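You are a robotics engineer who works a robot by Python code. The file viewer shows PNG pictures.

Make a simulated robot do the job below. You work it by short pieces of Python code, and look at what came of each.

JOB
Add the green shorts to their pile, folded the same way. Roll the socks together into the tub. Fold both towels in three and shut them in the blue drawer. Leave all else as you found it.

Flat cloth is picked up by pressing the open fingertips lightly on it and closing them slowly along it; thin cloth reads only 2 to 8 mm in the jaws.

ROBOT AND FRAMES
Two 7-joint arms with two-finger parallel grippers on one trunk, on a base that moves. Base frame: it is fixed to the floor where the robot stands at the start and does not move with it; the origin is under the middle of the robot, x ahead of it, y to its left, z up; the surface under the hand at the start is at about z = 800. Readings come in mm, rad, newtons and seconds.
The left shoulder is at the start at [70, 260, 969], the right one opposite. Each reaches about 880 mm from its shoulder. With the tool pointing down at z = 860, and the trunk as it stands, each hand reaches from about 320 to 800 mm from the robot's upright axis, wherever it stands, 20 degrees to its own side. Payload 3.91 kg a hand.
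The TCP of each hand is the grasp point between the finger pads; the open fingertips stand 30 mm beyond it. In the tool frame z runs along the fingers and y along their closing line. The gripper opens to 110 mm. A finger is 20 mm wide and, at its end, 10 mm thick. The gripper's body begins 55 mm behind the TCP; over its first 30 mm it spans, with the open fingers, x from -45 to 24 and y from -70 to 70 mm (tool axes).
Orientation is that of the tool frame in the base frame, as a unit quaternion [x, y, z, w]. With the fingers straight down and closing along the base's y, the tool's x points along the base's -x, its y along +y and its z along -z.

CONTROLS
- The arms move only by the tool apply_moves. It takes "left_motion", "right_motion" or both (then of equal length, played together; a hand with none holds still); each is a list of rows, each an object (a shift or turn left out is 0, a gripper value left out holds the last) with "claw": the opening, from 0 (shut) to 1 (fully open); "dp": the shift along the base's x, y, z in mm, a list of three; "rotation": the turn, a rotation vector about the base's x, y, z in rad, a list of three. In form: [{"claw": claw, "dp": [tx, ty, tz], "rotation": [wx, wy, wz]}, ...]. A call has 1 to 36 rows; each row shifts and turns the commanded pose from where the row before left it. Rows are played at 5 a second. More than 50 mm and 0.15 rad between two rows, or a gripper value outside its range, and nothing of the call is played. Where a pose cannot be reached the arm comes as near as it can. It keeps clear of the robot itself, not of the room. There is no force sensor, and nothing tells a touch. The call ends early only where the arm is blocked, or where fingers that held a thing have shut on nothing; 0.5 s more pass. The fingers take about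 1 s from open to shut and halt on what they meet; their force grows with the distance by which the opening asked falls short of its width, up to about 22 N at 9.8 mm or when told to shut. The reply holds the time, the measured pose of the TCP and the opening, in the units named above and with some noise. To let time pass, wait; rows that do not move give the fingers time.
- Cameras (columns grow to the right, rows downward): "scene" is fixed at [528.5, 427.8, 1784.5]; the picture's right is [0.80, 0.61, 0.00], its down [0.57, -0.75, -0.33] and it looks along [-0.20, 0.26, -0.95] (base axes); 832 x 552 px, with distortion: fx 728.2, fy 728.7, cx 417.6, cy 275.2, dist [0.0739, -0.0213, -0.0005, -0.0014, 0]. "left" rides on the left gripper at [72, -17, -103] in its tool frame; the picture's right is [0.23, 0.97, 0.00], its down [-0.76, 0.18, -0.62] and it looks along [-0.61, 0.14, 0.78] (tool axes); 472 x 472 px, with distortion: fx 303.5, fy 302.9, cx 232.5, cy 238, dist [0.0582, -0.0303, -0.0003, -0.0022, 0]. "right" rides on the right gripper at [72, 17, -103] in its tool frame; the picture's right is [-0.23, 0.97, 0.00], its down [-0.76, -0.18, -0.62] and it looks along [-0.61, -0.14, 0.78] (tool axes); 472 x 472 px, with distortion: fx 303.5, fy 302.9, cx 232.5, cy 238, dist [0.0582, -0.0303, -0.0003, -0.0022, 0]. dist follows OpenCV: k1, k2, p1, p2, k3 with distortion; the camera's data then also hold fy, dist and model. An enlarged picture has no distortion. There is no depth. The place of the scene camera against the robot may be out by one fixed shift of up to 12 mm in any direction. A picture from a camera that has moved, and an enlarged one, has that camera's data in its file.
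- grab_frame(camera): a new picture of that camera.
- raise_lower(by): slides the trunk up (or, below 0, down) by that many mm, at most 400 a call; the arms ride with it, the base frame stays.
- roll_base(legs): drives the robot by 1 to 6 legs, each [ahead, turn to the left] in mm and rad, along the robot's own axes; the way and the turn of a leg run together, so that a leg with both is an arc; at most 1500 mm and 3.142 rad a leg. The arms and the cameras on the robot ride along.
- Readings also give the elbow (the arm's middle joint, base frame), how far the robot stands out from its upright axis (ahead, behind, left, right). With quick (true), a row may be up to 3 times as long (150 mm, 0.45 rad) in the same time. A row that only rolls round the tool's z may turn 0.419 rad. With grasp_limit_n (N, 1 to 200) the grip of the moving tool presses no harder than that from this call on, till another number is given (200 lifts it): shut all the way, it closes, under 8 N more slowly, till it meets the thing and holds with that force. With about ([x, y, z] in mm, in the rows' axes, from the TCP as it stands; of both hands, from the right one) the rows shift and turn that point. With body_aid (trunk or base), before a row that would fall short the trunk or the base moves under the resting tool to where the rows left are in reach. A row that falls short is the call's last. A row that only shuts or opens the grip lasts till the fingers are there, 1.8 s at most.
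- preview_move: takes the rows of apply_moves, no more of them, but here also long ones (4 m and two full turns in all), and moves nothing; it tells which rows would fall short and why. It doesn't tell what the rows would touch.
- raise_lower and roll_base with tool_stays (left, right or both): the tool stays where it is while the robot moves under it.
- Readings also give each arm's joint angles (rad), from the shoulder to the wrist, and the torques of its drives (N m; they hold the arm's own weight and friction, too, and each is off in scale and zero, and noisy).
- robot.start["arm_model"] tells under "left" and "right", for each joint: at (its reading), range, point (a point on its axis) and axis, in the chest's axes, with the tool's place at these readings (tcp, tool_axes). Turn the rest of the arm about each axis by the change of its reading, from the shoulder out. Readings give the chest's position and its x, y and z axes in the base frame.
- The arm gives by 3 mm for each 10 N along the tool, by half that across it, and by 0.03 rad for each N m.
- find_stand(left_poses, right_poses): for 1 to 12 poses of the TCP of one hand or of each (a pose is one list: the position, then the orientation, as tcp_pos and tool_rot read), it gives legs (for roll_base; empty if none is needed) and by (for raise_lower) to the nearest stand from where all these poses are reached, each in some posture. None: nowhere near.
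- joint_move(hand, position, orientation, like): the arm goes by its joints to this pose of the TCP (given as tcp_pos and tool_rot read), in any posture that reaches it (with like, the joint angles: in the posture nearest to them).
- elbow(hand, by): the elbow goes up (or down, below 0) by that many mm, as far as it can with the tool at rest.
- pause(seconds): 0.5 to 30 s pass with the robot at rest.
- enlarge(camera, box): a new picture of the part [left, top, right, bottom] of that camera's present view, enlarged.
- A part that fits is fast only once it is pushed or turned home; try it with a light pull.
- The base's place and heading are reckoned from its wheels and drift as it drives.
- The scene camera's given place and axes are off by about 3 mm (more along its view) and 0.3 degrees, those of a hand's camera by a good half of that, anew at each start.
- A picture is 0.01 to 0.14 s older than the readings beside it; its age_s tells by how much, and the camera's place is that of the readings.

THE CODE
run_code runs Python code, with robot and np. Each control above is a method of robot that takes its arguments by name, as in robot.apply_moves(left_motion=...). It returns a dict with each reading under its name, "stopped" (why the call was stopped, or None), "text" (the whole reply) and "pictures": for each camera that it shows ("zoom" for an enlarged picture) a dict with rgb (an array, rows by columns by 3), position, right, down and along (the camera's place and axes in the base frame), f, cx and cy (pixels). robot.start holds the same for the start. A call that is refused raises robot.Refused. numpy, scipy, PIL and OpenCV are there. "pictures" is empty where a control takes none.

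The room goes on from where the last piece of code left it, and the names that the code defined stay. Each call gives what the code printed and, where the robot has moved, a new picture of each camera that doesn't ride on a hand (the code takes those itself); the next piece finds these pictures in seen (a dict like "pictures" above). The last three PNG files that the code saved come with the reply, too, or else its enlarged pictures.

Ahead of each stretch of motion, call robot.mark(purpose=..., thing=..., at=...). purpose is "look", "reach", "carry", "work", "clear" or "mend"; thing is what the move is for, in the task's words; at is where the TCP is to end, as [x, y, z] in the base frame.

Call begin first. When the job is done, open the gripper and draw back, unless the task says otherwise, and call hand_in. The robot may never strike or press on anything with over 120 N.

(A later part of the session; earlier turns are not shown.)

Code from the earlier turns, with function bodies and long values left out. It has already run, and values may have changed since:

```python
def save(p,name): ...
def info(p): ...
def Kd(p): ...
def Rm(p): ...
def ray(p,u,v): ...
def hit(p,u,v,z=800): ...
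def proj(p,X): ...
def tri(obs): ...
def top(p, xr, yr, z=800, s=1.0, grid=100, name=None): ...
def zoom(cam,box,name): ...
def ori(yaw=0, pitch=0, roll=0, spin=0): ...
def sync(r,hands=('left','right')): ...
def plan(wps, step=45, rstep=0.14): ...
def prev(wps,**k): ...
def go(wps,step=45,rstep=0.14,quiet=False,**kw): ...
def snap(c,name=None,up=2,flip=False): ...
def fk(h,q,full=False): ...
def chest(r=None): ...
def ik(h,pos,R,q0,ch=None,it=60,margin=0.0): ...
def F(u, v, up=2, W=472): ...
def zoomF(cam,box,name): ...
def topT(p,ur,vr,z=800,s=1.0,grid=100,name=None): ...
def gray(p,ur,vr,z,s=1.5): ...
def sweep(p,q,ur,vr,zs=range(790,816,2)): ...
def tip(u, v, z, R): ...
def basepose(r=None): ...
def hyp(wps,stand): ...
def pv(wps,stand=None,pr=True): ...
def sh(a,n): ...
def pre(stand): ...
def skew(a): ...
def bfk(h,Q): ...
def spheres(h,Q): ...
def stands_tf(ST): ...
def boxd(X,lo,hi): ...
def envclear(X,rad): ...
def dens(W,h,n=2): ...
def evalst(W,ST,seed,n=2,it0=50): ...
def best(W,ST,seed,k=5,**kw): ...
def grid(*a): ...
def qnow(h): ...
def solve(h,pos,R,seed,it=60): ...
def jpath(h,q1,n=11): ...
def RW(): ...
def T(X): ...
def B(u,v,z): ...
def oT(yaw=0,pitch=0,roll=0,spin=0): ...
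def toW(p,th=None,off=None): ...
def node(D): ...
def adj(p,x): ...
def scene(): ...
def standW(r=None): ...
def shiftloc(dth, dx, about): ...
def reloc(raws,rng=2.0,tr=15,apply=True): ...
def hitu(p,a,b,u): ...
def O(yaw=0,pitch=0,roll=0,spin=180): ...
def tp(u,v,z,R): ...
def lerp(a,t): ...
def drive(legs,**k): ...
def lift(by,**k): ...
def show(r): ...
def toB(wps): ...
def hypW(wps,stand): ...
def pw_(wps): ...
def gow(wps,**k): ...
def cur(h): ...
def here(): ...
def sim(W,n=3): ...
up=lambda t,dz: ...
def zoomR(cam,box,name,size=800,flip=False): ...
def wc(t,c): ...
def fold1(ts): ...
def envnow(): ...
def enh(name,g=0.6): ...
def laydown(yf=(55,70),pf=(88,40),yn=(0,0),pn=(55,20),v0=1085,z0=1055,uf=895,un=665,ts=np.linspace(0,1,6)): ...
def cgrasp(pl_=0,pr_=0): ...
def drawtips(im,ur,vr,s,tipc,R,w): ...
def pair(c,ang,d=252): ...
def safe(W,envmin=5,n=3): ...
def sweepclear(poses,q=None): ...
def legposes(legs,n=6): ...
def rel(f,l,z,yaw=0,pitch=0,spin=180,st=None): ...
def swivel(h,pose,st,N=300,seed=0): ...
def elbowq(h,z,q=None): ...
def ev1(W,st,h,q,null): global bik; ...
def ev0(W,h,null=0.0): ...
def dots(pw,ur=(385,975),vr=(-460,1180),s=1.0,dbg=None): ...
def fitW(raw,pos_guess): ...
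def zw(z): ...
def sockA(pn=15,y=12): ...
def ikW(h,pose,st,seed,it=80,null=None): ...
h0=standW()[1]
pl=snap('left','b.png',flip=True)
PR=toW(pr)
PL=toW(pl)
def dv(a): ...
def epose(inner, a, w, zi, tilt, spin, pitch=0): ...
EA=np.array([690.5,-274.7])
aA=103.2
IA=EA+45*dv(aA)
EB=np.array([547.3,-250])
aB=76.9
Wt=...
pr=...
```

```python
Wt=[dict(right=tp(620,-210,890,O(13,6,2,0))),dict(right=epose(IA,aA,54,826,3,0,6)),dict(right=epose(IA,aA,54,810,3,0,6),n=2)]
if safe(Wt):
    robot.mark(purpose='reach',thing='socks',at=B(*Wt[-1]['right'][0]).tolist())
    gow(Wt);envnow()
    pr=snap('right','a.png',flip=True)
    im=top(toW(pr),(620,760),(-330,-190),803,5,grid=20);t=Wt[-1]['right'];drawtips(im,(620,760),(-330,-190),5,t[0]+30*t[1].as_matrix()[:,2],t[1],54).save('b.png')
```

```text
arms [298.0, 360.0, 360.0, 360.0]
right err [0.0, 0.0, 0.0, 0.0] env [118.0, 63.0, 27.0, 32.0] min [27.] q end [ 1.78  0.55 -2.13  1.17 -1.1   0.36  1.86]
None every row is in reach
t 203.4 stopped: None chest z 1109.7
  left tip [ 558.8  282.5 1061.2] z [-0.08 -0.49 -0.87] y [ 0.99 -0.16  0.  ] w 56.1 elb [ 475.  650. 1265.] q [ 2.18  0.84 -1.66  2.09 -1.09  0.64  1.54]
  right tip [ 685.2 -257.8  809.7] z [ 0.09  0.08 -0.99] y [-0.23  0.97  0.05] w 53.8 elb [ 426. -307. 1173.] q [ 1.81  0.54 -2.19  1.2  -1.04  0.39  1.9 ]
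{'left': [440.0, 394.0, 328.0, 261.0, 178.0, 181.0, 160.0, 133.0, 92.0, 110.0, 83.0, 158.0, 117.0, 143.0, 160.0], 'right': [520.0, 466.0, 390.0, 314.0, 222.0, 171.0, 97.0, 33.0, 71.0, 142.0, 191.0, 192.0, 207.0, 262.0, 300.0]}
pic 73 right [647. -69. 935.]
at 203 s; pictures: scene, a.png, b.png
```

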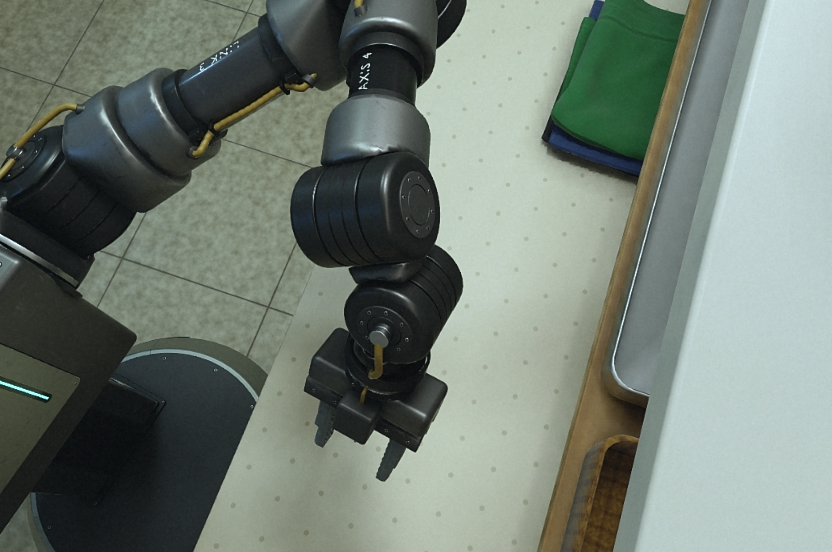

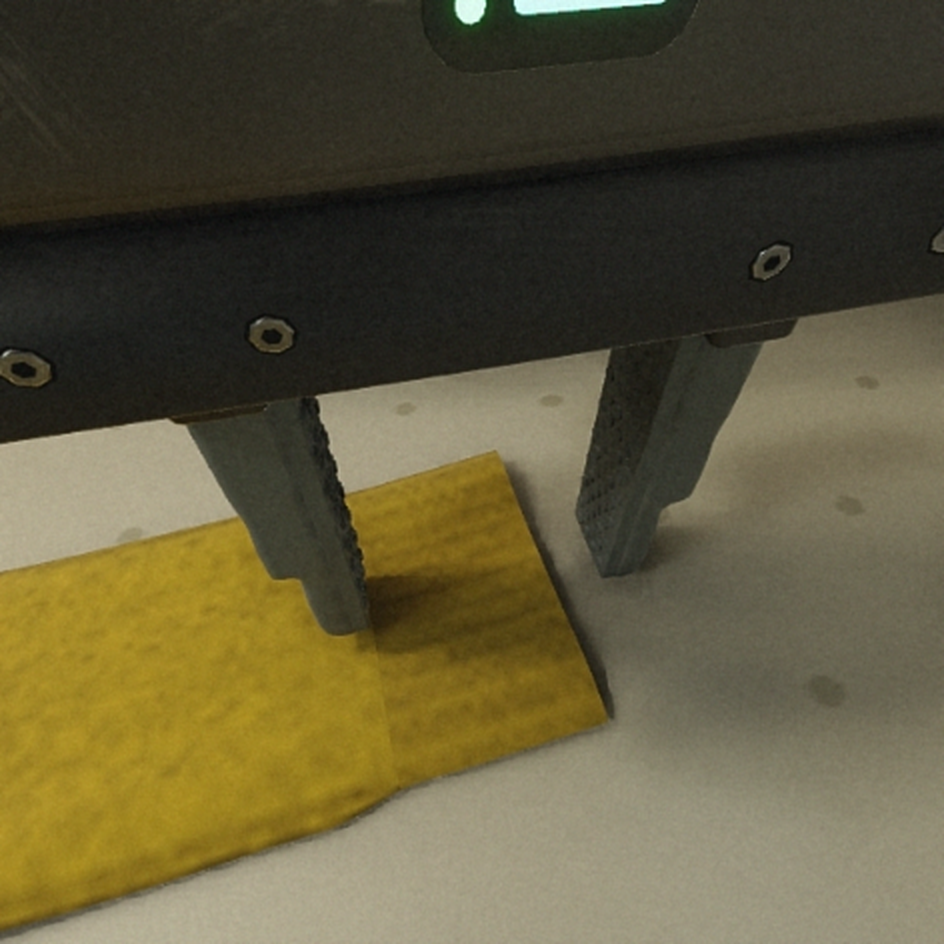

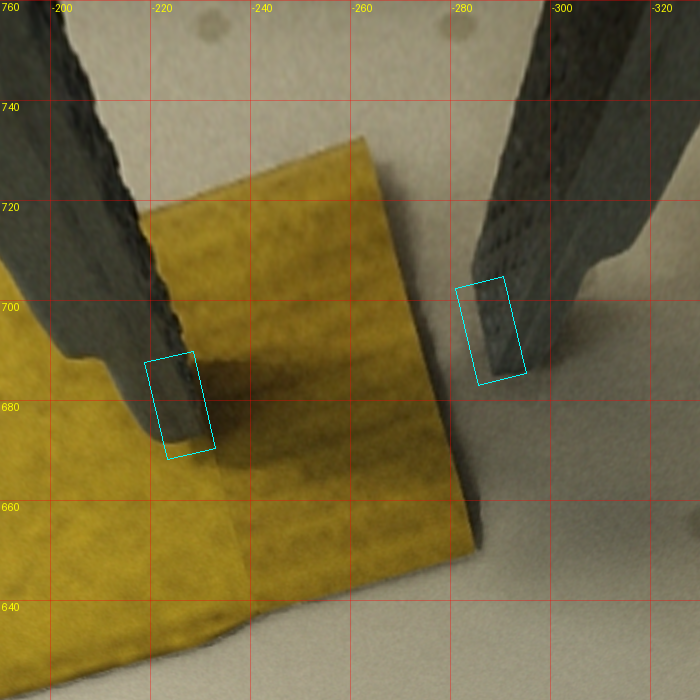

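```python
gow([dict(right=epose(IA,aA,54,802.3,3,0,6),n=2)])
Wt=[dict(right=epose(IA,aA,w,802.3,t,0,6)) for w,t in[(47,3.3),(40,3.7),(33,4),(26,4),(19,4),(12,4),(6,4)]]
Wt.append(dict(right=epose(IA,aA,6,802.3,4,0,6)[:2]+(0,)))
gow(Wt,grasp_limit_n=200)
pr=snap('right','a.png',flip=True)
```

```text
t 204.0 stopped: None chest z 1109.7
  left tip [ 558.9  282.3 1061.2] z [-0.08 -0.49 -0.87] y [ 0.99 -0.16  0.  ] w 56.1 elb [ 475.  650. 1265.] q [ 2.18  0.84 -1.66  2.09 -1.09  0.64  1.54]
  right tip [ 685.5 -258.2  803.1] z [ 0.09  0.08 -0.99] y [-0.23  0.97  0.05] w 53.8 elb [ 427. -307. 1168.] q [ 1.8   0.53 -2.19  1.19 -1.04  0.38  1.9 ]
t 206.5 stopped: None chest z 1109.7
  left tip [ 558.9  282.4 1061.2] z [-0.08 -0.49 -0.87] y [ 0.99 -0.16  0.  ] w 56.1 elb [ 475.  650. 1265.] q [ 2.18  0.84 -1.66  2.09 -1.09  0.64  1.54]
  right tip [ 679.8 -234.3  803.8] z [ 0.09  0.09 -0.99] y [-0.23  0.97  0.07] w 4.2 elb [ 427. -307. 1169.] q [ 1.8   0.54 -2.15  1.26 -1.05  0.35  1.95]
pic 74 right [635. -50. 929.]
at 207 s; pictures: scene, a.png
```

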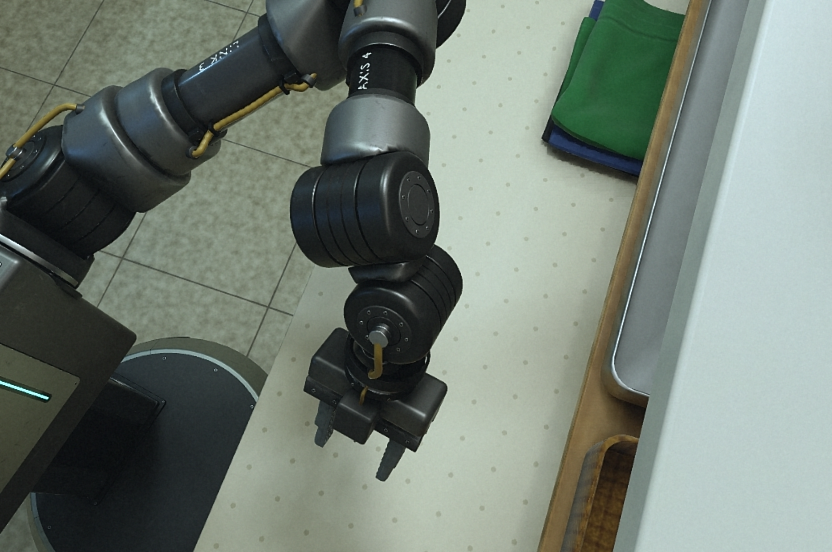

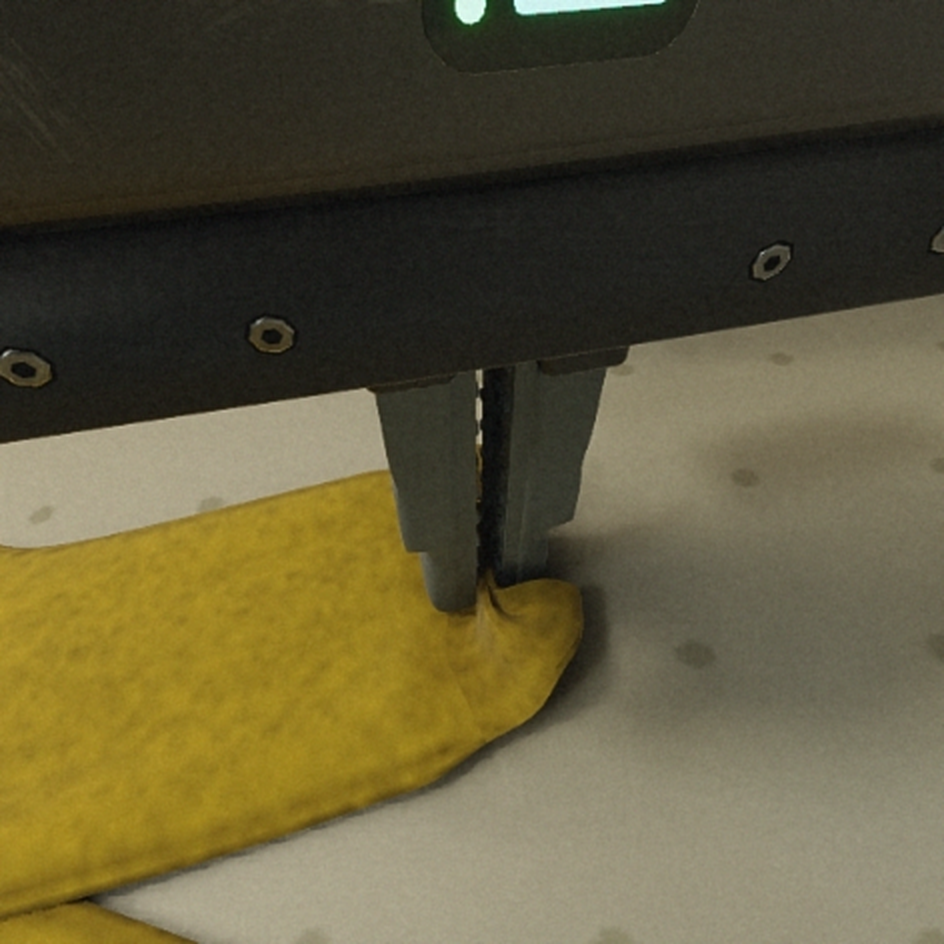

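```python
Wt=[dict(right=tp(668,-225,830,O(13,6,3,0)),n=2),dict(right=tp(625,-185,930,O(13,4,0,0)),step=35)]
if safe(Wt):
    robot.mark(purpose='carry',thing='socks',at=B(556,-215,835).tolist())
    gow(Wt)
    pr=snap('right','a.png',flip=True);pl=snap('left','b.png',flip=True)
    x,y=proj(toW(pl),np.array([[625,-185,900.]]))[0];zoomR('left',[x-50,y-50,x+50,y+50],'c.png',800,True)
```

```text
arms [360.0, 360.0, 360.0]
right err [0.0, 0.0, 0.0] env [40.0, 42.0, 57.0] min [39.] q end [ 2.12  0.54 -2.16  1.62 -1.2   0.4   2.23]
None every row is in reach
t 208.2 stopped: None chest z 1110.1
  left tip [ 558.8  282.8 1061.2] z [-0.08 -0.49 -0.87] y [ 0.99 -0.16  0.  ] w 56.1 elb [ 475.  650. 1265.] q [ 2.17  0.84 -1.66  2.09 -1.09  0.63  1.54]
  right tip [ 624.3 -185.3  931.7] z [ 0.07  0.02 -1.  ] y [-0.22  0.97  0.  ] w 4.2 elb [ 394. -308. 1257.] q [ 2.07  0.56 -2.06  1.61 -1.28  0.37  2.2 ]
pic 75 right [ 567.  -12. 1059.]
pic 76 left [ 400.  566. 1141.]
at 209 s; pictures: scene, a.png, b.png, c.png
```

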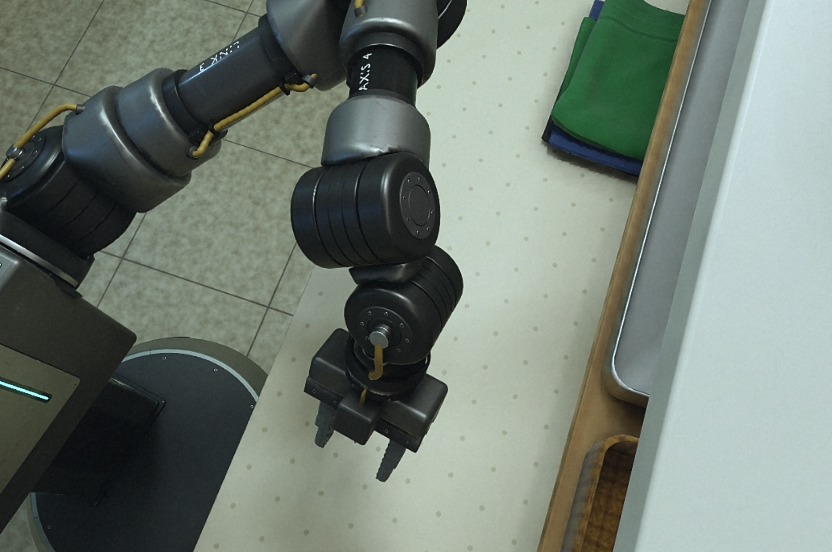

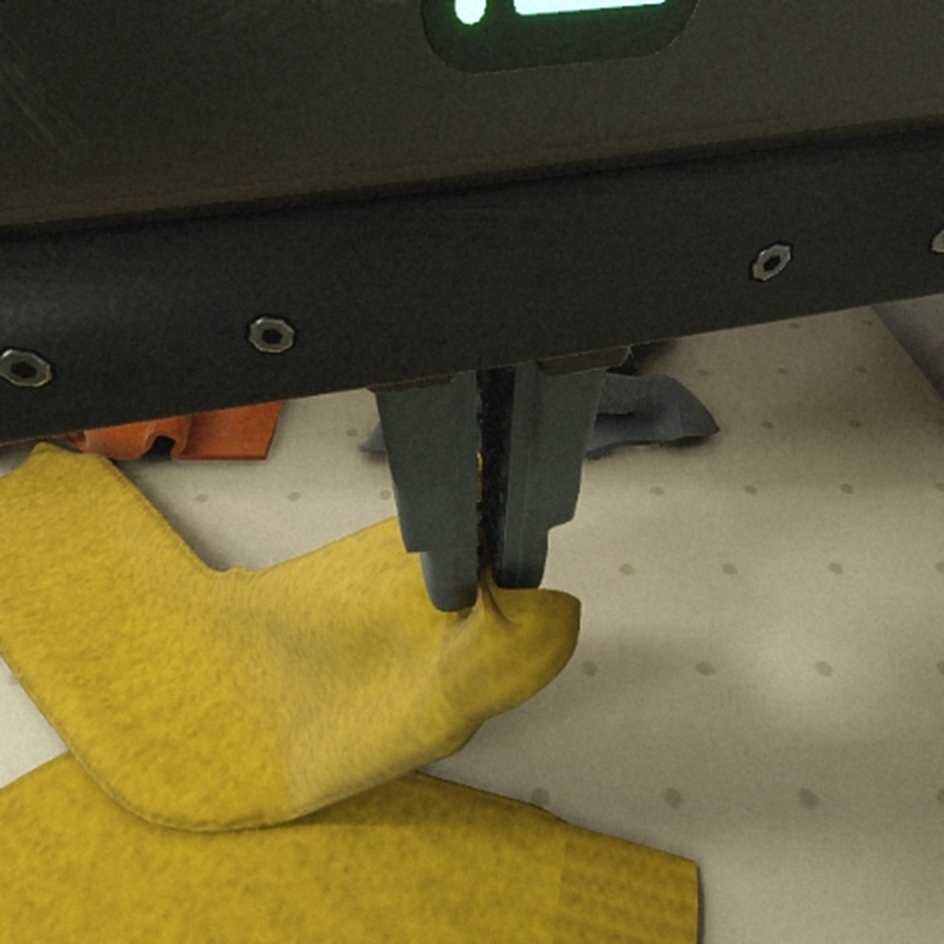

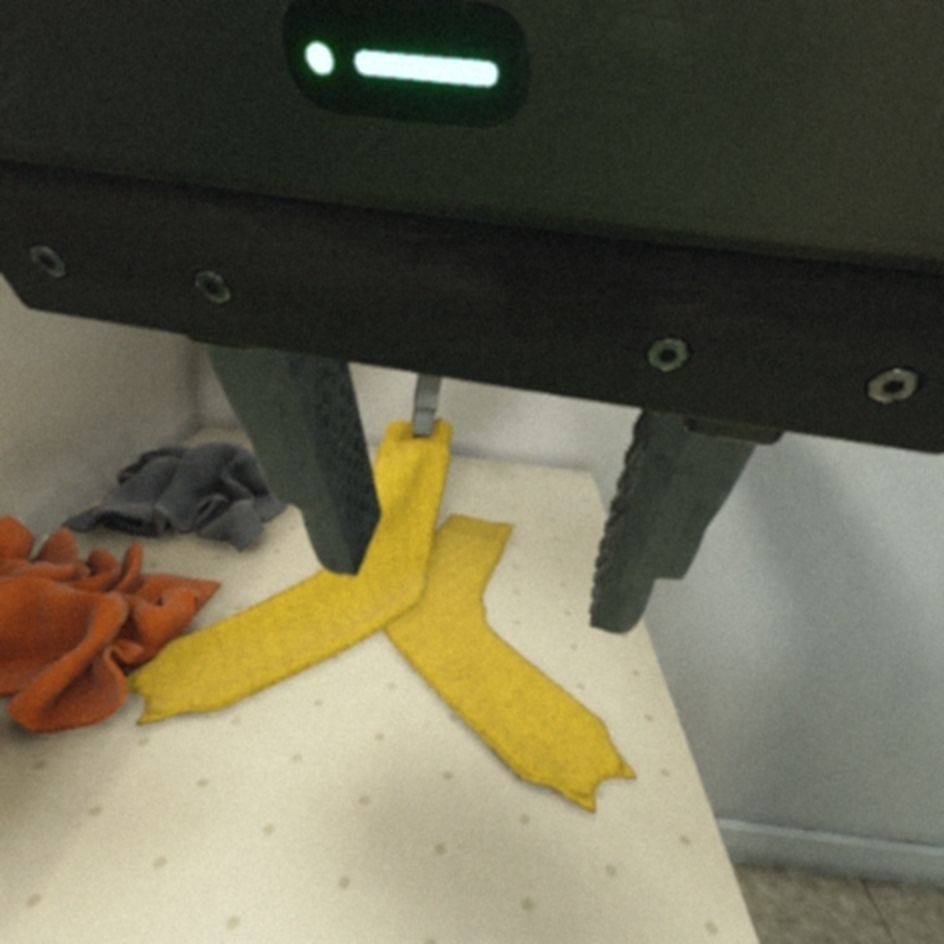

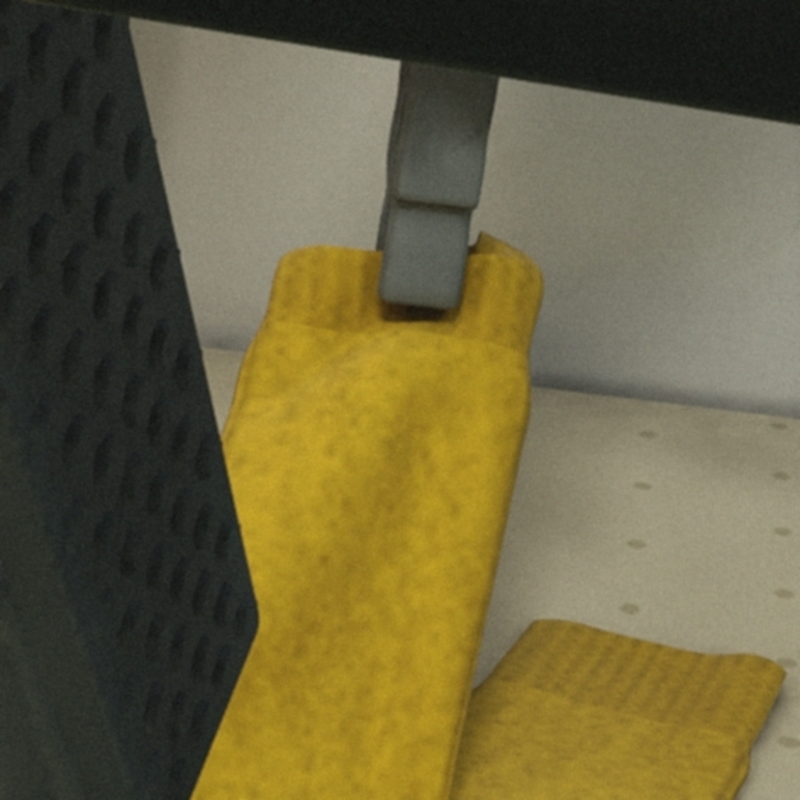

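```python
Wt=[dict(right=tp(585,-80,1080,O(13,0,0,10)),left=tp(540,330,1060,O(-97,42,0,360))),dict(right=tp(550,40,1180,O(13,0,0,65)),left=tp(525,370,1060,O(-95,54,0,360))),dict(right=tp(538,140,1180,O(13,0,0,170)),left=tp(520,380,1060,O(-92,60,0,360)))]
if safe(Wt):
    gow(Wt);envnow()
    pr=snap('right','a.png');pl=snap('left','b.png',flip=True)
```

```text
arms [360.0, 343.0, 332.0, 249.0]
left err [0.0, 0.0, 0.0, 0.0] env [81.0, 100.0, 116.0, 125.0] min [81.] q end [ 1.97  1.46 -1.6   2.26 -0.73  0.72  1.46]
right err [0.0, 0.0, 0.0, 0.0] env [57.0, 76.0, 96.0, 85.0] min [57.] q end [ 2.76 -0.17 -2.25  1.43 -0.73  1.27 -0.03]
None every row is in reach
t 214.4 stopped: None chest z 1110.5
  left tip [ 519.4  380.4 1060.6] z [-0.03 -0.86 -0.5 ] y [ 1.   -0.04  0.01] w 56.1 elb [ 328.  788. 1137.] q [ 2.    1.48 -1.62  2.26 -0.74  0.73  1.46]
  right tip [ 536.   139.9 1181.8] z [-0.  0. -1.] y [ 0.05 -1.   -0.  ] w 3.8 elb [ 284.  -21. 1449.] q [ 2.79 -0.18 -2.3   1.45 -0.56  1.29  0.09]
{'left': [440.0, 432.0, 402.0, 373.0, 326.0, 299.0, 247.0, 194.0, 144.0, 159.0, 128.0, 204.0, 186.0, 189.0, 201.0], 'right': [520.0, 501.0, 461.0, 422.0, 365.0, 328.0, 266.0, 205.0, 131.0, 144.0, 157.0, 162.0, 87.0, 165.0, 172.0]}
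pic 77 right [ 534.  309. 1314.]
pic 78 left [ 310.  662. 1065.]
at 216 s; pictures: scene, a.png, b.png
```

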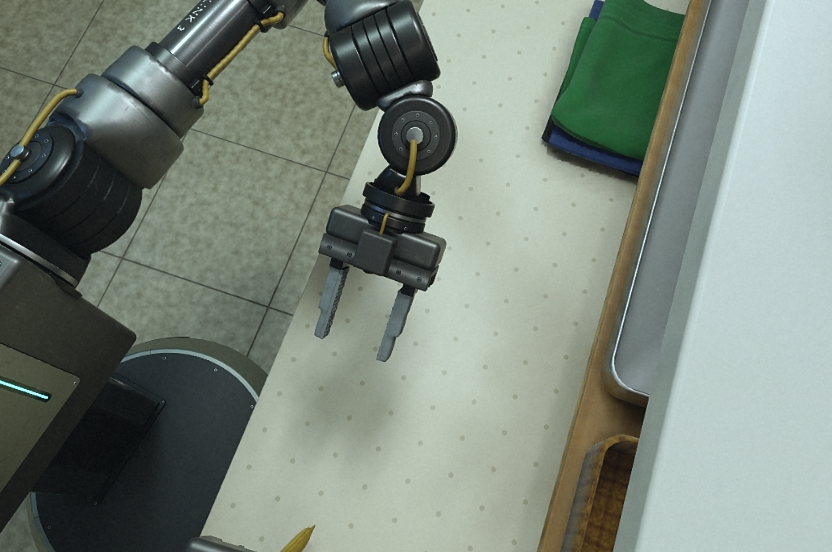

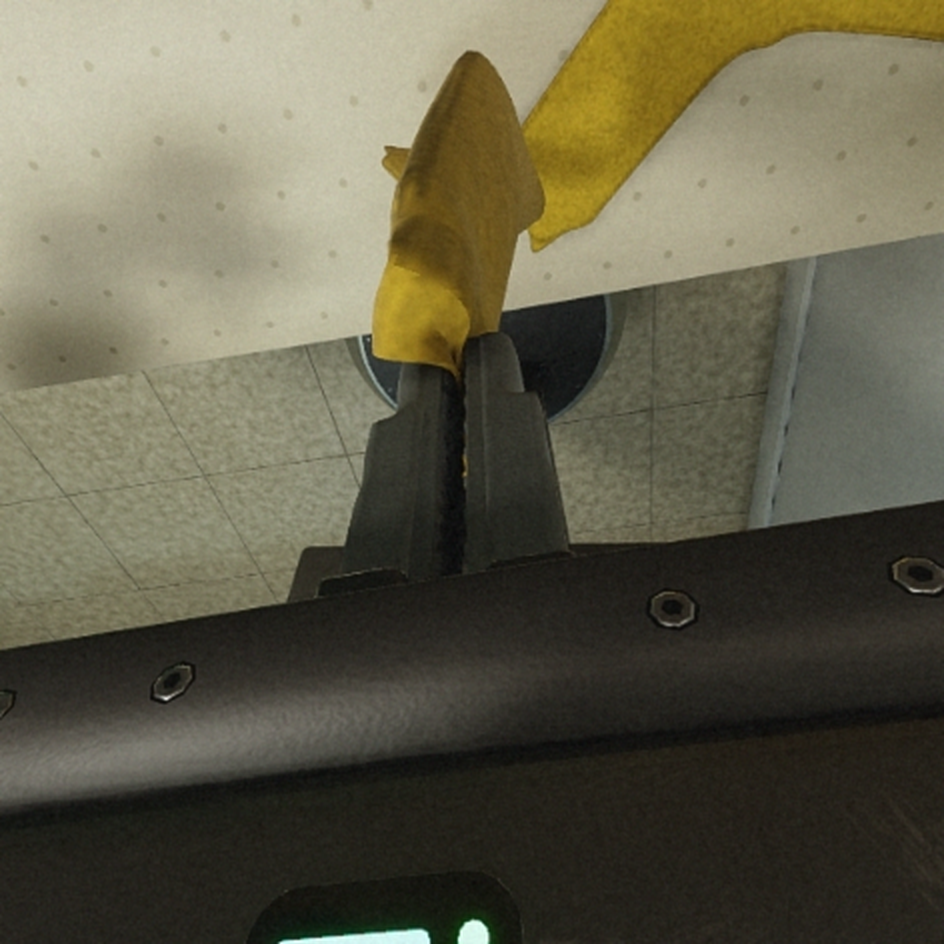

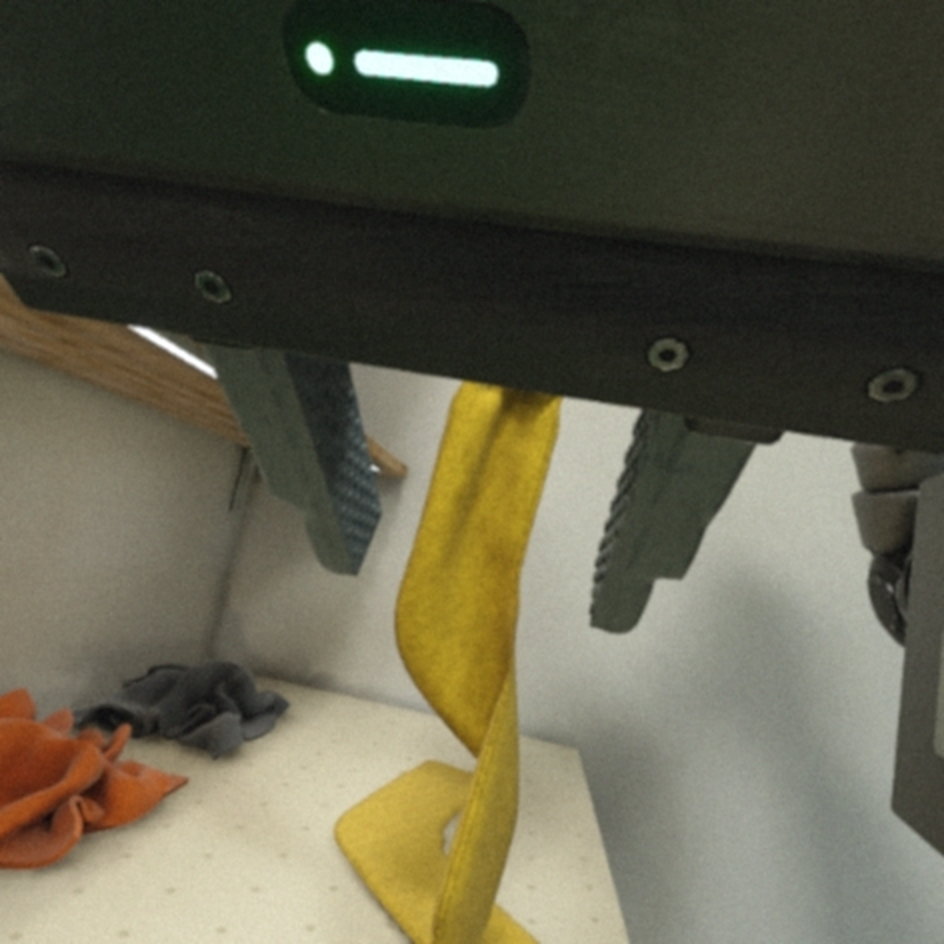

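```python
pl=snap('left');pr=snap('right')
zoomR('left',[150,0,330,290],'a.png',600,True)
zoomR('right',[160,0,320,200],'b.png',700)
zoomR('scene',[180,452,380,552],'c.png',900)
```

```text
pic 79 left [ 310.  662. 1065.]
pic 80 right [ 534.  308. 1314.]
at 216 s; pictures: a.png, b.png, c.png
```

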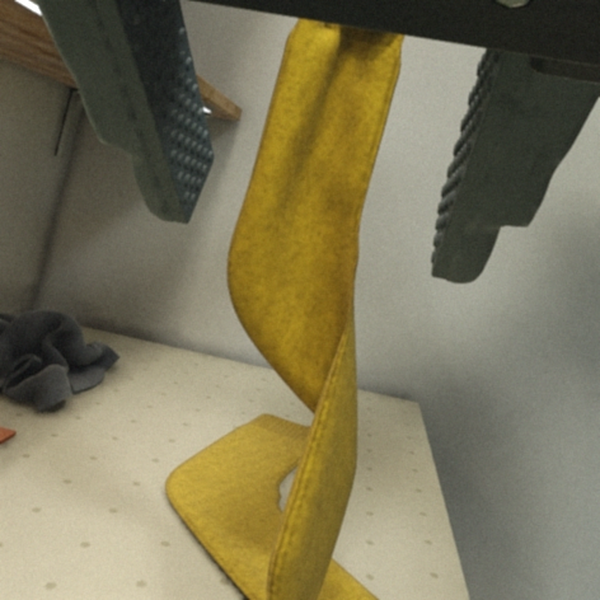

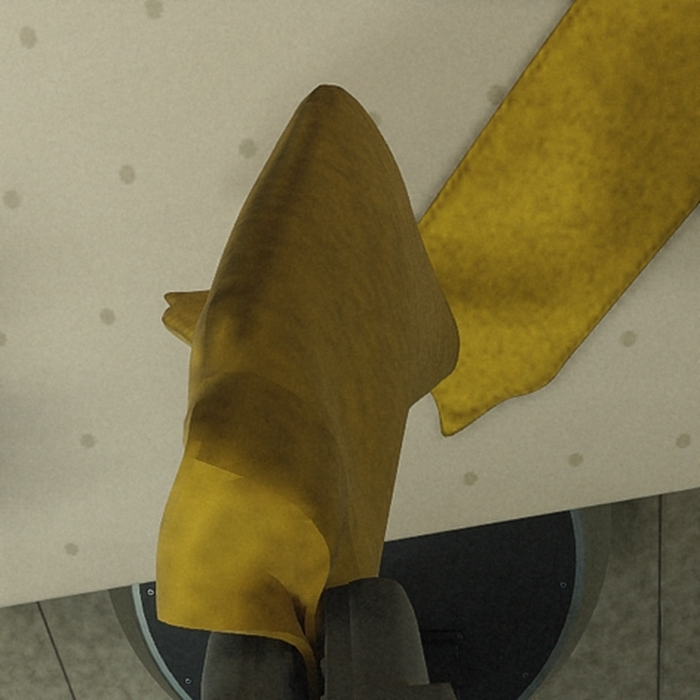

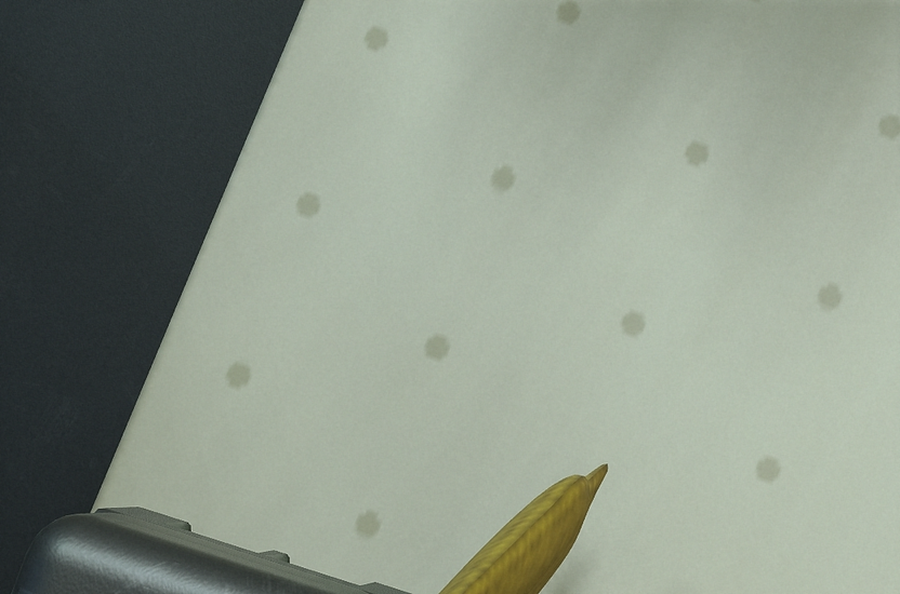

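```python
zl=toW(zoomR('left',[150,0,330,290],'a.png',600,True));zr=toW(zoomR('right',[160,0,320,200],'b.png',700));zs=zw(zoomR('scene',[180,452,380,552],'c.png',900))
def zp(z,x,y,size,flip=False):
    H,W_=z['rgb'].shape[:2];k=W_/size;x=(x+.5)*k-.5;y=(y+.5)*k-.5
    return (z,W_-1-x,H-1-y) if flip else (z,x,y)
print(tri([zp(zr,168,294,700),zp(zs,607,465,900)]),tri([zp(zr,163,318,700),zp(zs,607,465,900)]))
print('heel',tri([zp(zr,328,86,700),zp(zl,228,270,600,True)]))
print('sole',tri([zp(zr,458,345,700),zp(zl,354,470,600,True)]),tri([zp(zr,458,345,700),zp(zl,314,412,600,True)]))
top(toW(pr),(380,700),(-200,250),803,2,grid=50,name='c.png')
```

```text
(array([520.03457219, 206.30494301, 839.04545142]), [0.2723855709822032, 0.27238557098216887]) (array([520.92563956, 206.35521343, 868.97720442]), [3.3538040885644738, 3.3538040885643503])
heel (array([ 586.73808973,  129.12129806, 1009.26351635]), [1.3756905433850974, 1.3756905433850235])
sole (array([491.07144133,  97.89256389, 899.32587001]), [5.14520940070385, 5.145209400703659]) (array([511.64244266, 101.1951573 , 932.1632078 ]), [6.067791841640968, 6.067791841641017])
at 216 s; pictures: a.png, b.png, c.png
```

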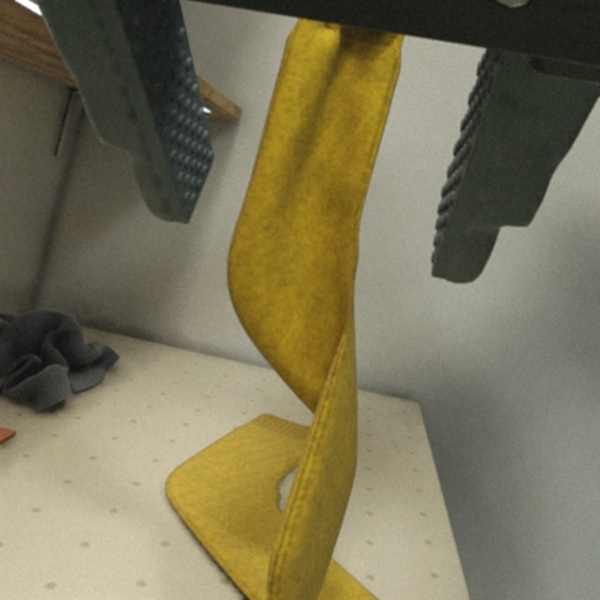

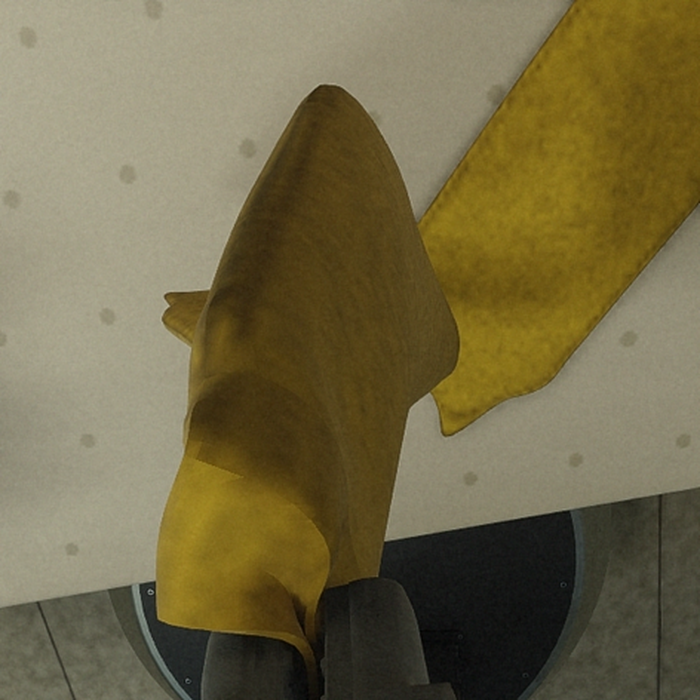

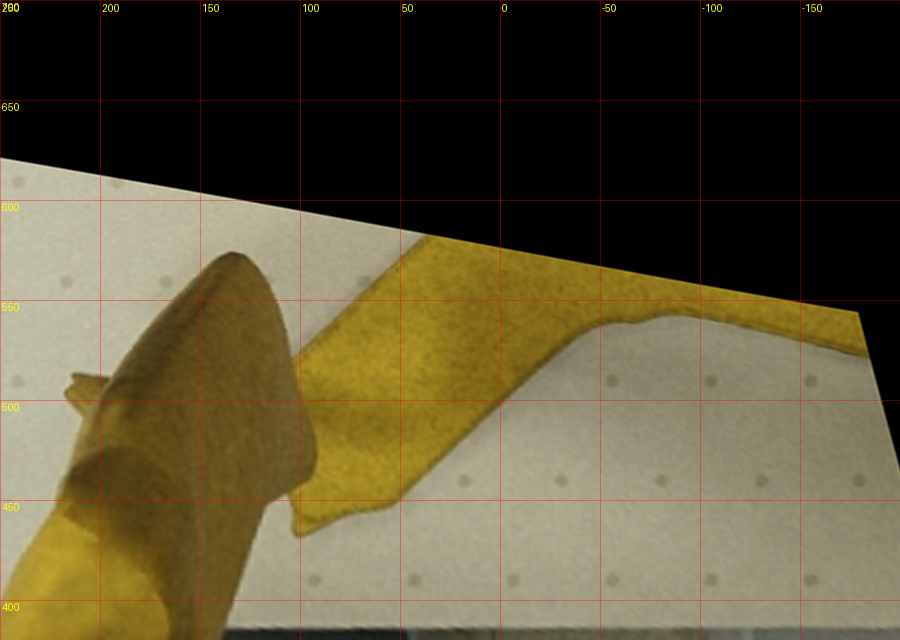

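```python
Wt=[dict(right=tp(500,182,1172,O(13,0,0,278)),rstep=0.16),dict(right=tp(500,170,1138,O(13,0,0,282)),step=20),dict(right=tp(525,95,1085,O(13,0,0,265)),step=25),
    dict(right=tp(560,10,1020,O(13,0,0,222)),step=25)]
if safe(Wt):
    robot.mark(purpose='work',thing='socks',at=B(556,-208,860).tolist())
    gow(Wt,rstep=0.14) if False else gow([dict(w,rstep=0.14) for w in Wt])
    pr=snap('right','a.png');pl=snap('left','b.png',flip=True)
```

```text
arms [249.0, 210.0, 207.0, 228.0, 300.0]
right err [0.0, 0.0, 0.0, 0.0, 0.0] env [85.0, 146.0, 146.0, 121.0, 94.0] min [85.] q end [ 2.37  0.2  -2.08  1.81 -1.06  0.68 -1.1 ]
None every row is in reach
t 221.2 stopped: None chest z 1110.8
  left tip [ 519.3  380.3 1060.6] z [-0.03 -0.86 -0.5 ] y [ 1.   -0.04  0.01] w 56.1 elb [ 328.  788. 1137.] q [ 2.    1.48 -1.62  2.27 -0.74  0.73  1.46]
  right tip [ 558.9    9.9 1020.8] z [ 0.  0. -1.] y [ 0.82 -0.58  0.  ] w 3.4 elb [ 372. -153. 1391.] q [ 2.45  0.14 -2.23  1.83 -0.86  0.73 -1.03]
pic 81 right [ 560.  246. 1154.]
pic 82 left [ 310.  662. 1065.]
at 222 s; pictures: scene, a.png, b.png
```

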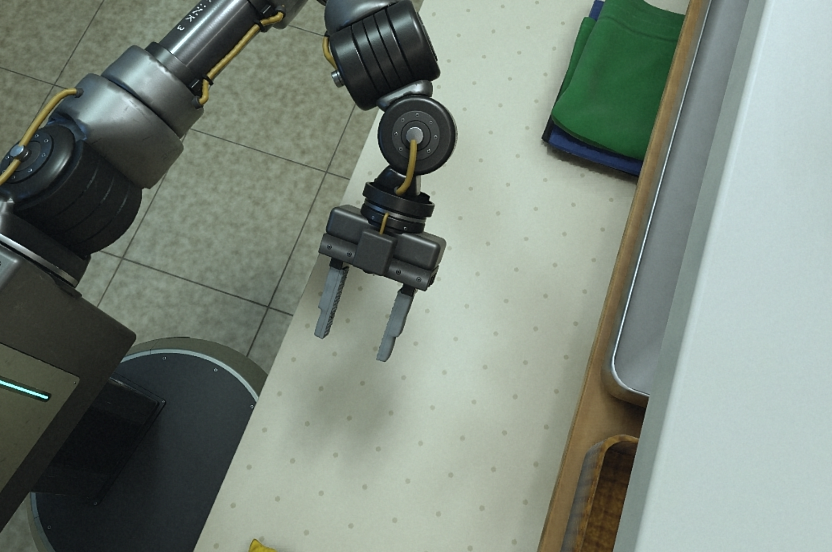

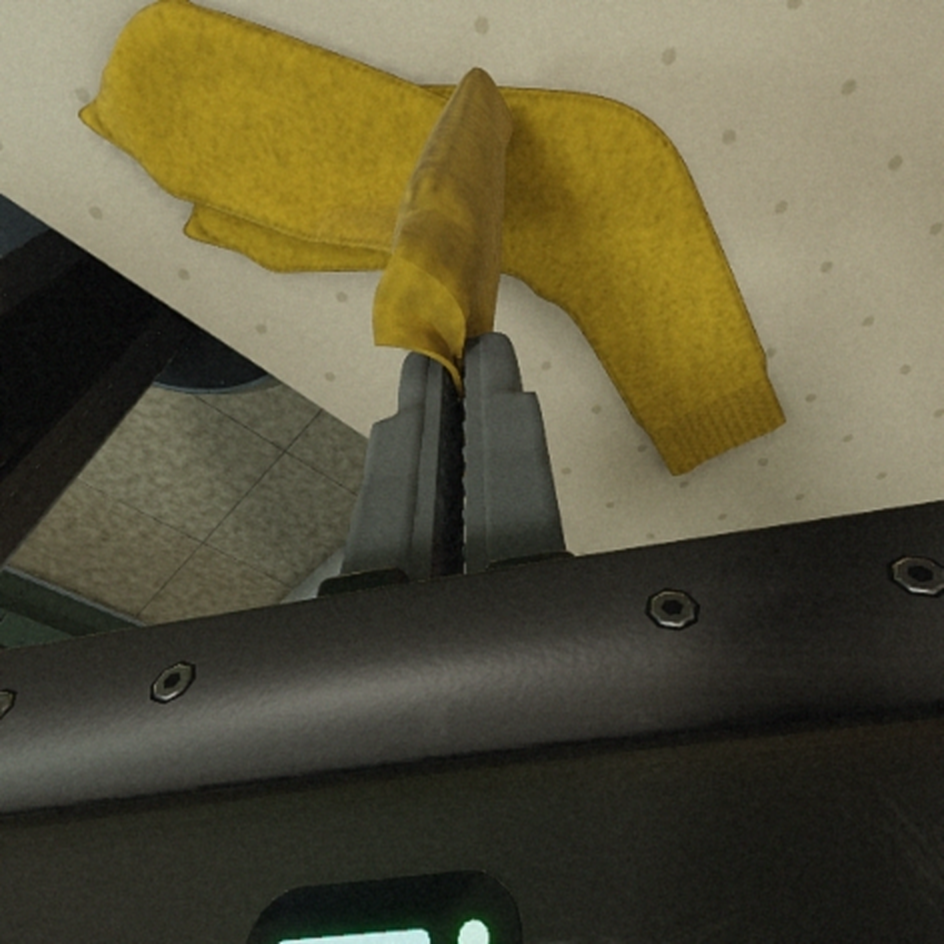

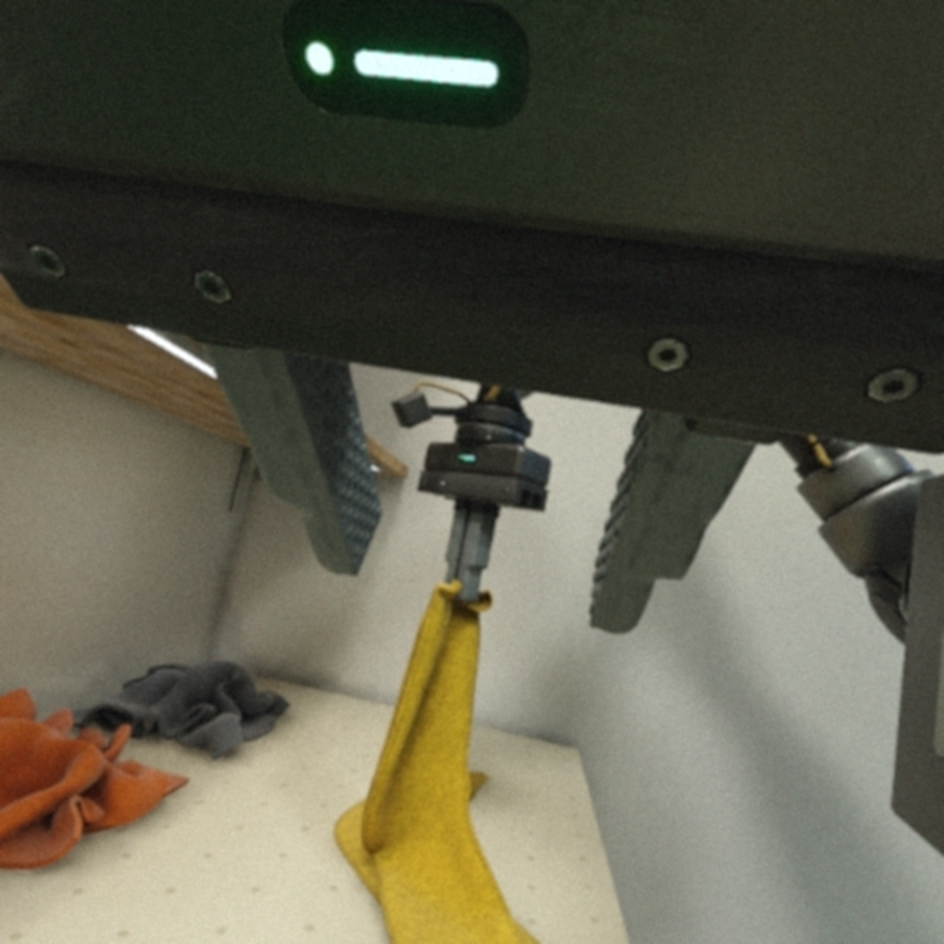

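```python
top(toW(pr),(380,700),(-300,220),805,1.8,grid=50,name='c.png')
Wt=[dict(right=tp(585,-78,955,O(13,0,0,190)),step=25),dict(right=tp(578,-152,892,O(-10,0,6,186)),step=25)]
if safe(Wt):
    gow(Wt)
    pr=snap('right','a.png');pl=snap('left','b.png',flip=True)
```

```text
arms [300.0, 360.0, 360.0]
right err [0.0, 0.0, 0.0] env [94.0, 59.0, 71.0] min [59.] q end [ 2.08  0.61 -2.16  1.83 -1.09  0.37 -0.46]
None every row is in reach
t 224.2 stopped: None chest z 1110.5
  left tip [ 519.1  380.2 1060.8] z [-0.03 -0.86 -0.5 ] y [ 1.   -0.04  0.01] w 56.1 elb [ 328.  788. 1137.] q [ 2.    1.48 -1.62  2.26 -0.74  0.73  1.46]
  right tip [ 577.4 -152.6  893.6] z [ 0.02  0.1  -0.99] y [-0.07 -0.99 -0.11] w 3.4 elb [ 384. -317. 1263.] q [ 2.11  0.58 -2.2   1.83 -1.05  0.38 -0.45]
pic 83 right [ 668.   22. 1024.]
pic 84 left [ 310.  662. 1065.]
at 225 s; pictures: scene, c.png, a.png, b.png
```

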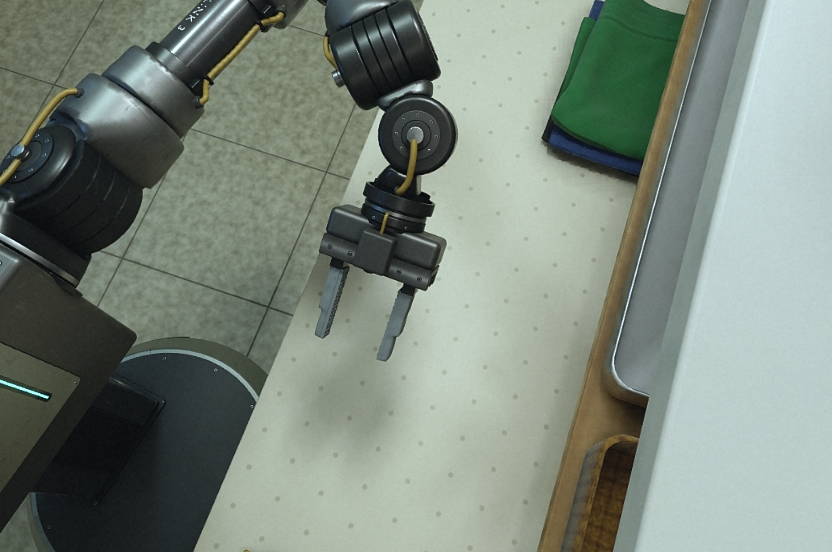

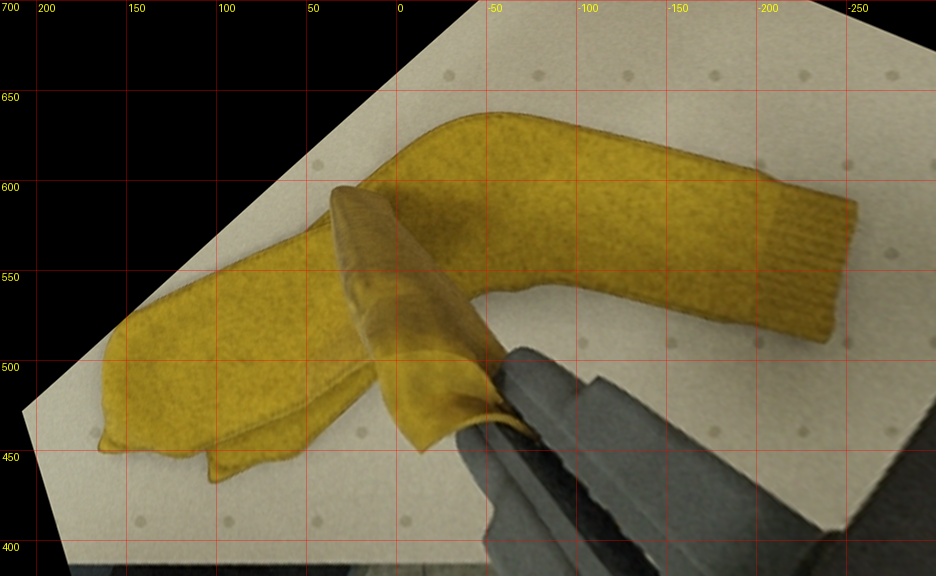

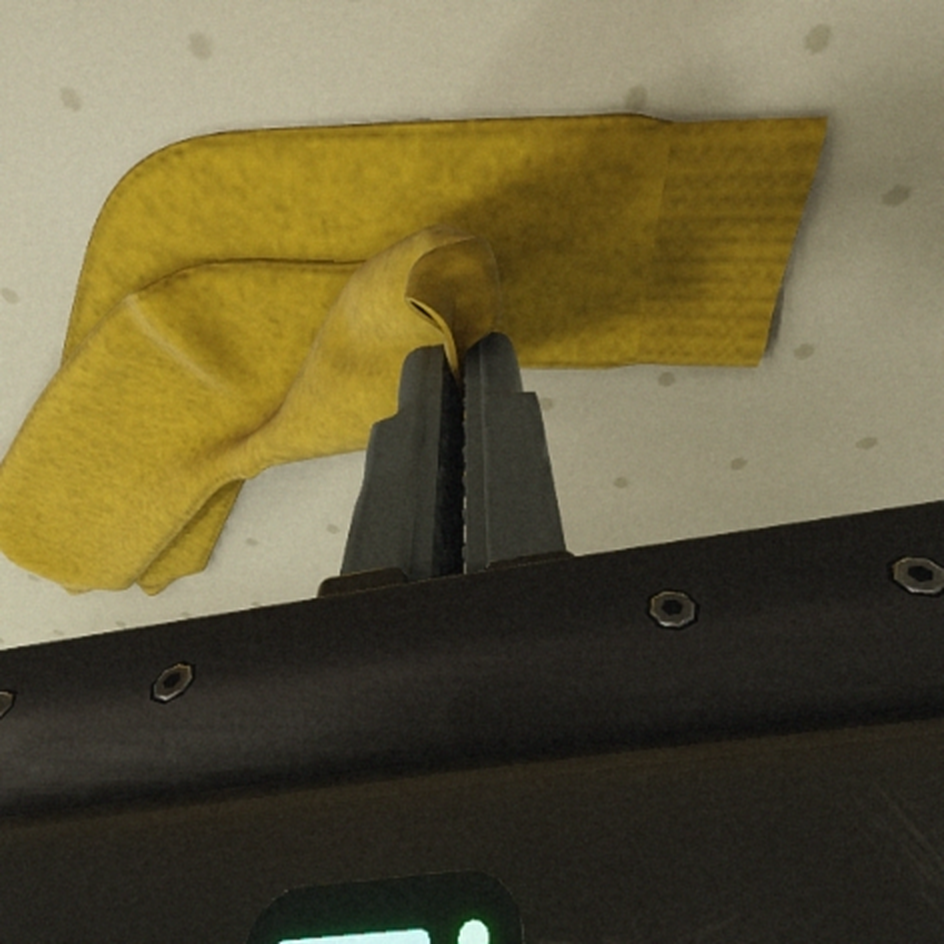

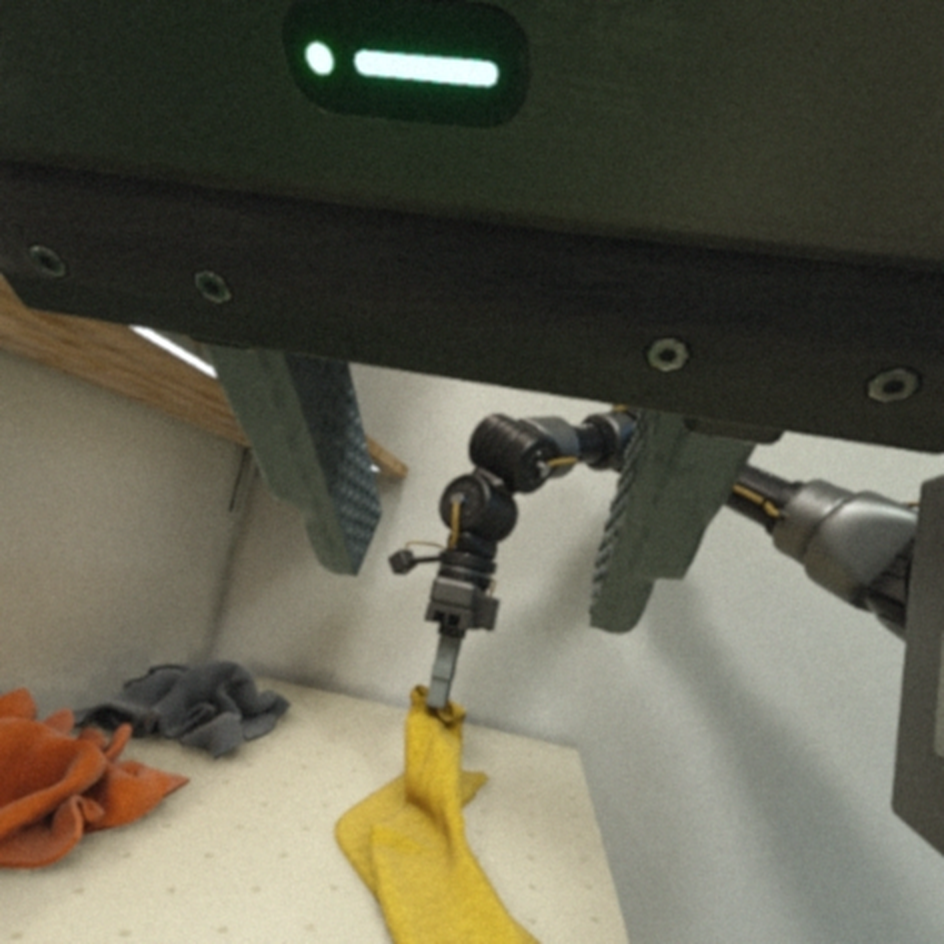

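```python
top(toW(pr),(380,700),(-300,220),806,1.8,grid=50,name='a.png')
x,y=proj(toW(pl),np.array([[577,-152,880.]]))[0];zoomR('left',[x-40,y-40,x+40,y+40],'b.png',800,True)
zoomR('right',[180,100,280,200],'c.png',800)
```

```text
at 225 s; pictures: a.png, b.png, c.png
```

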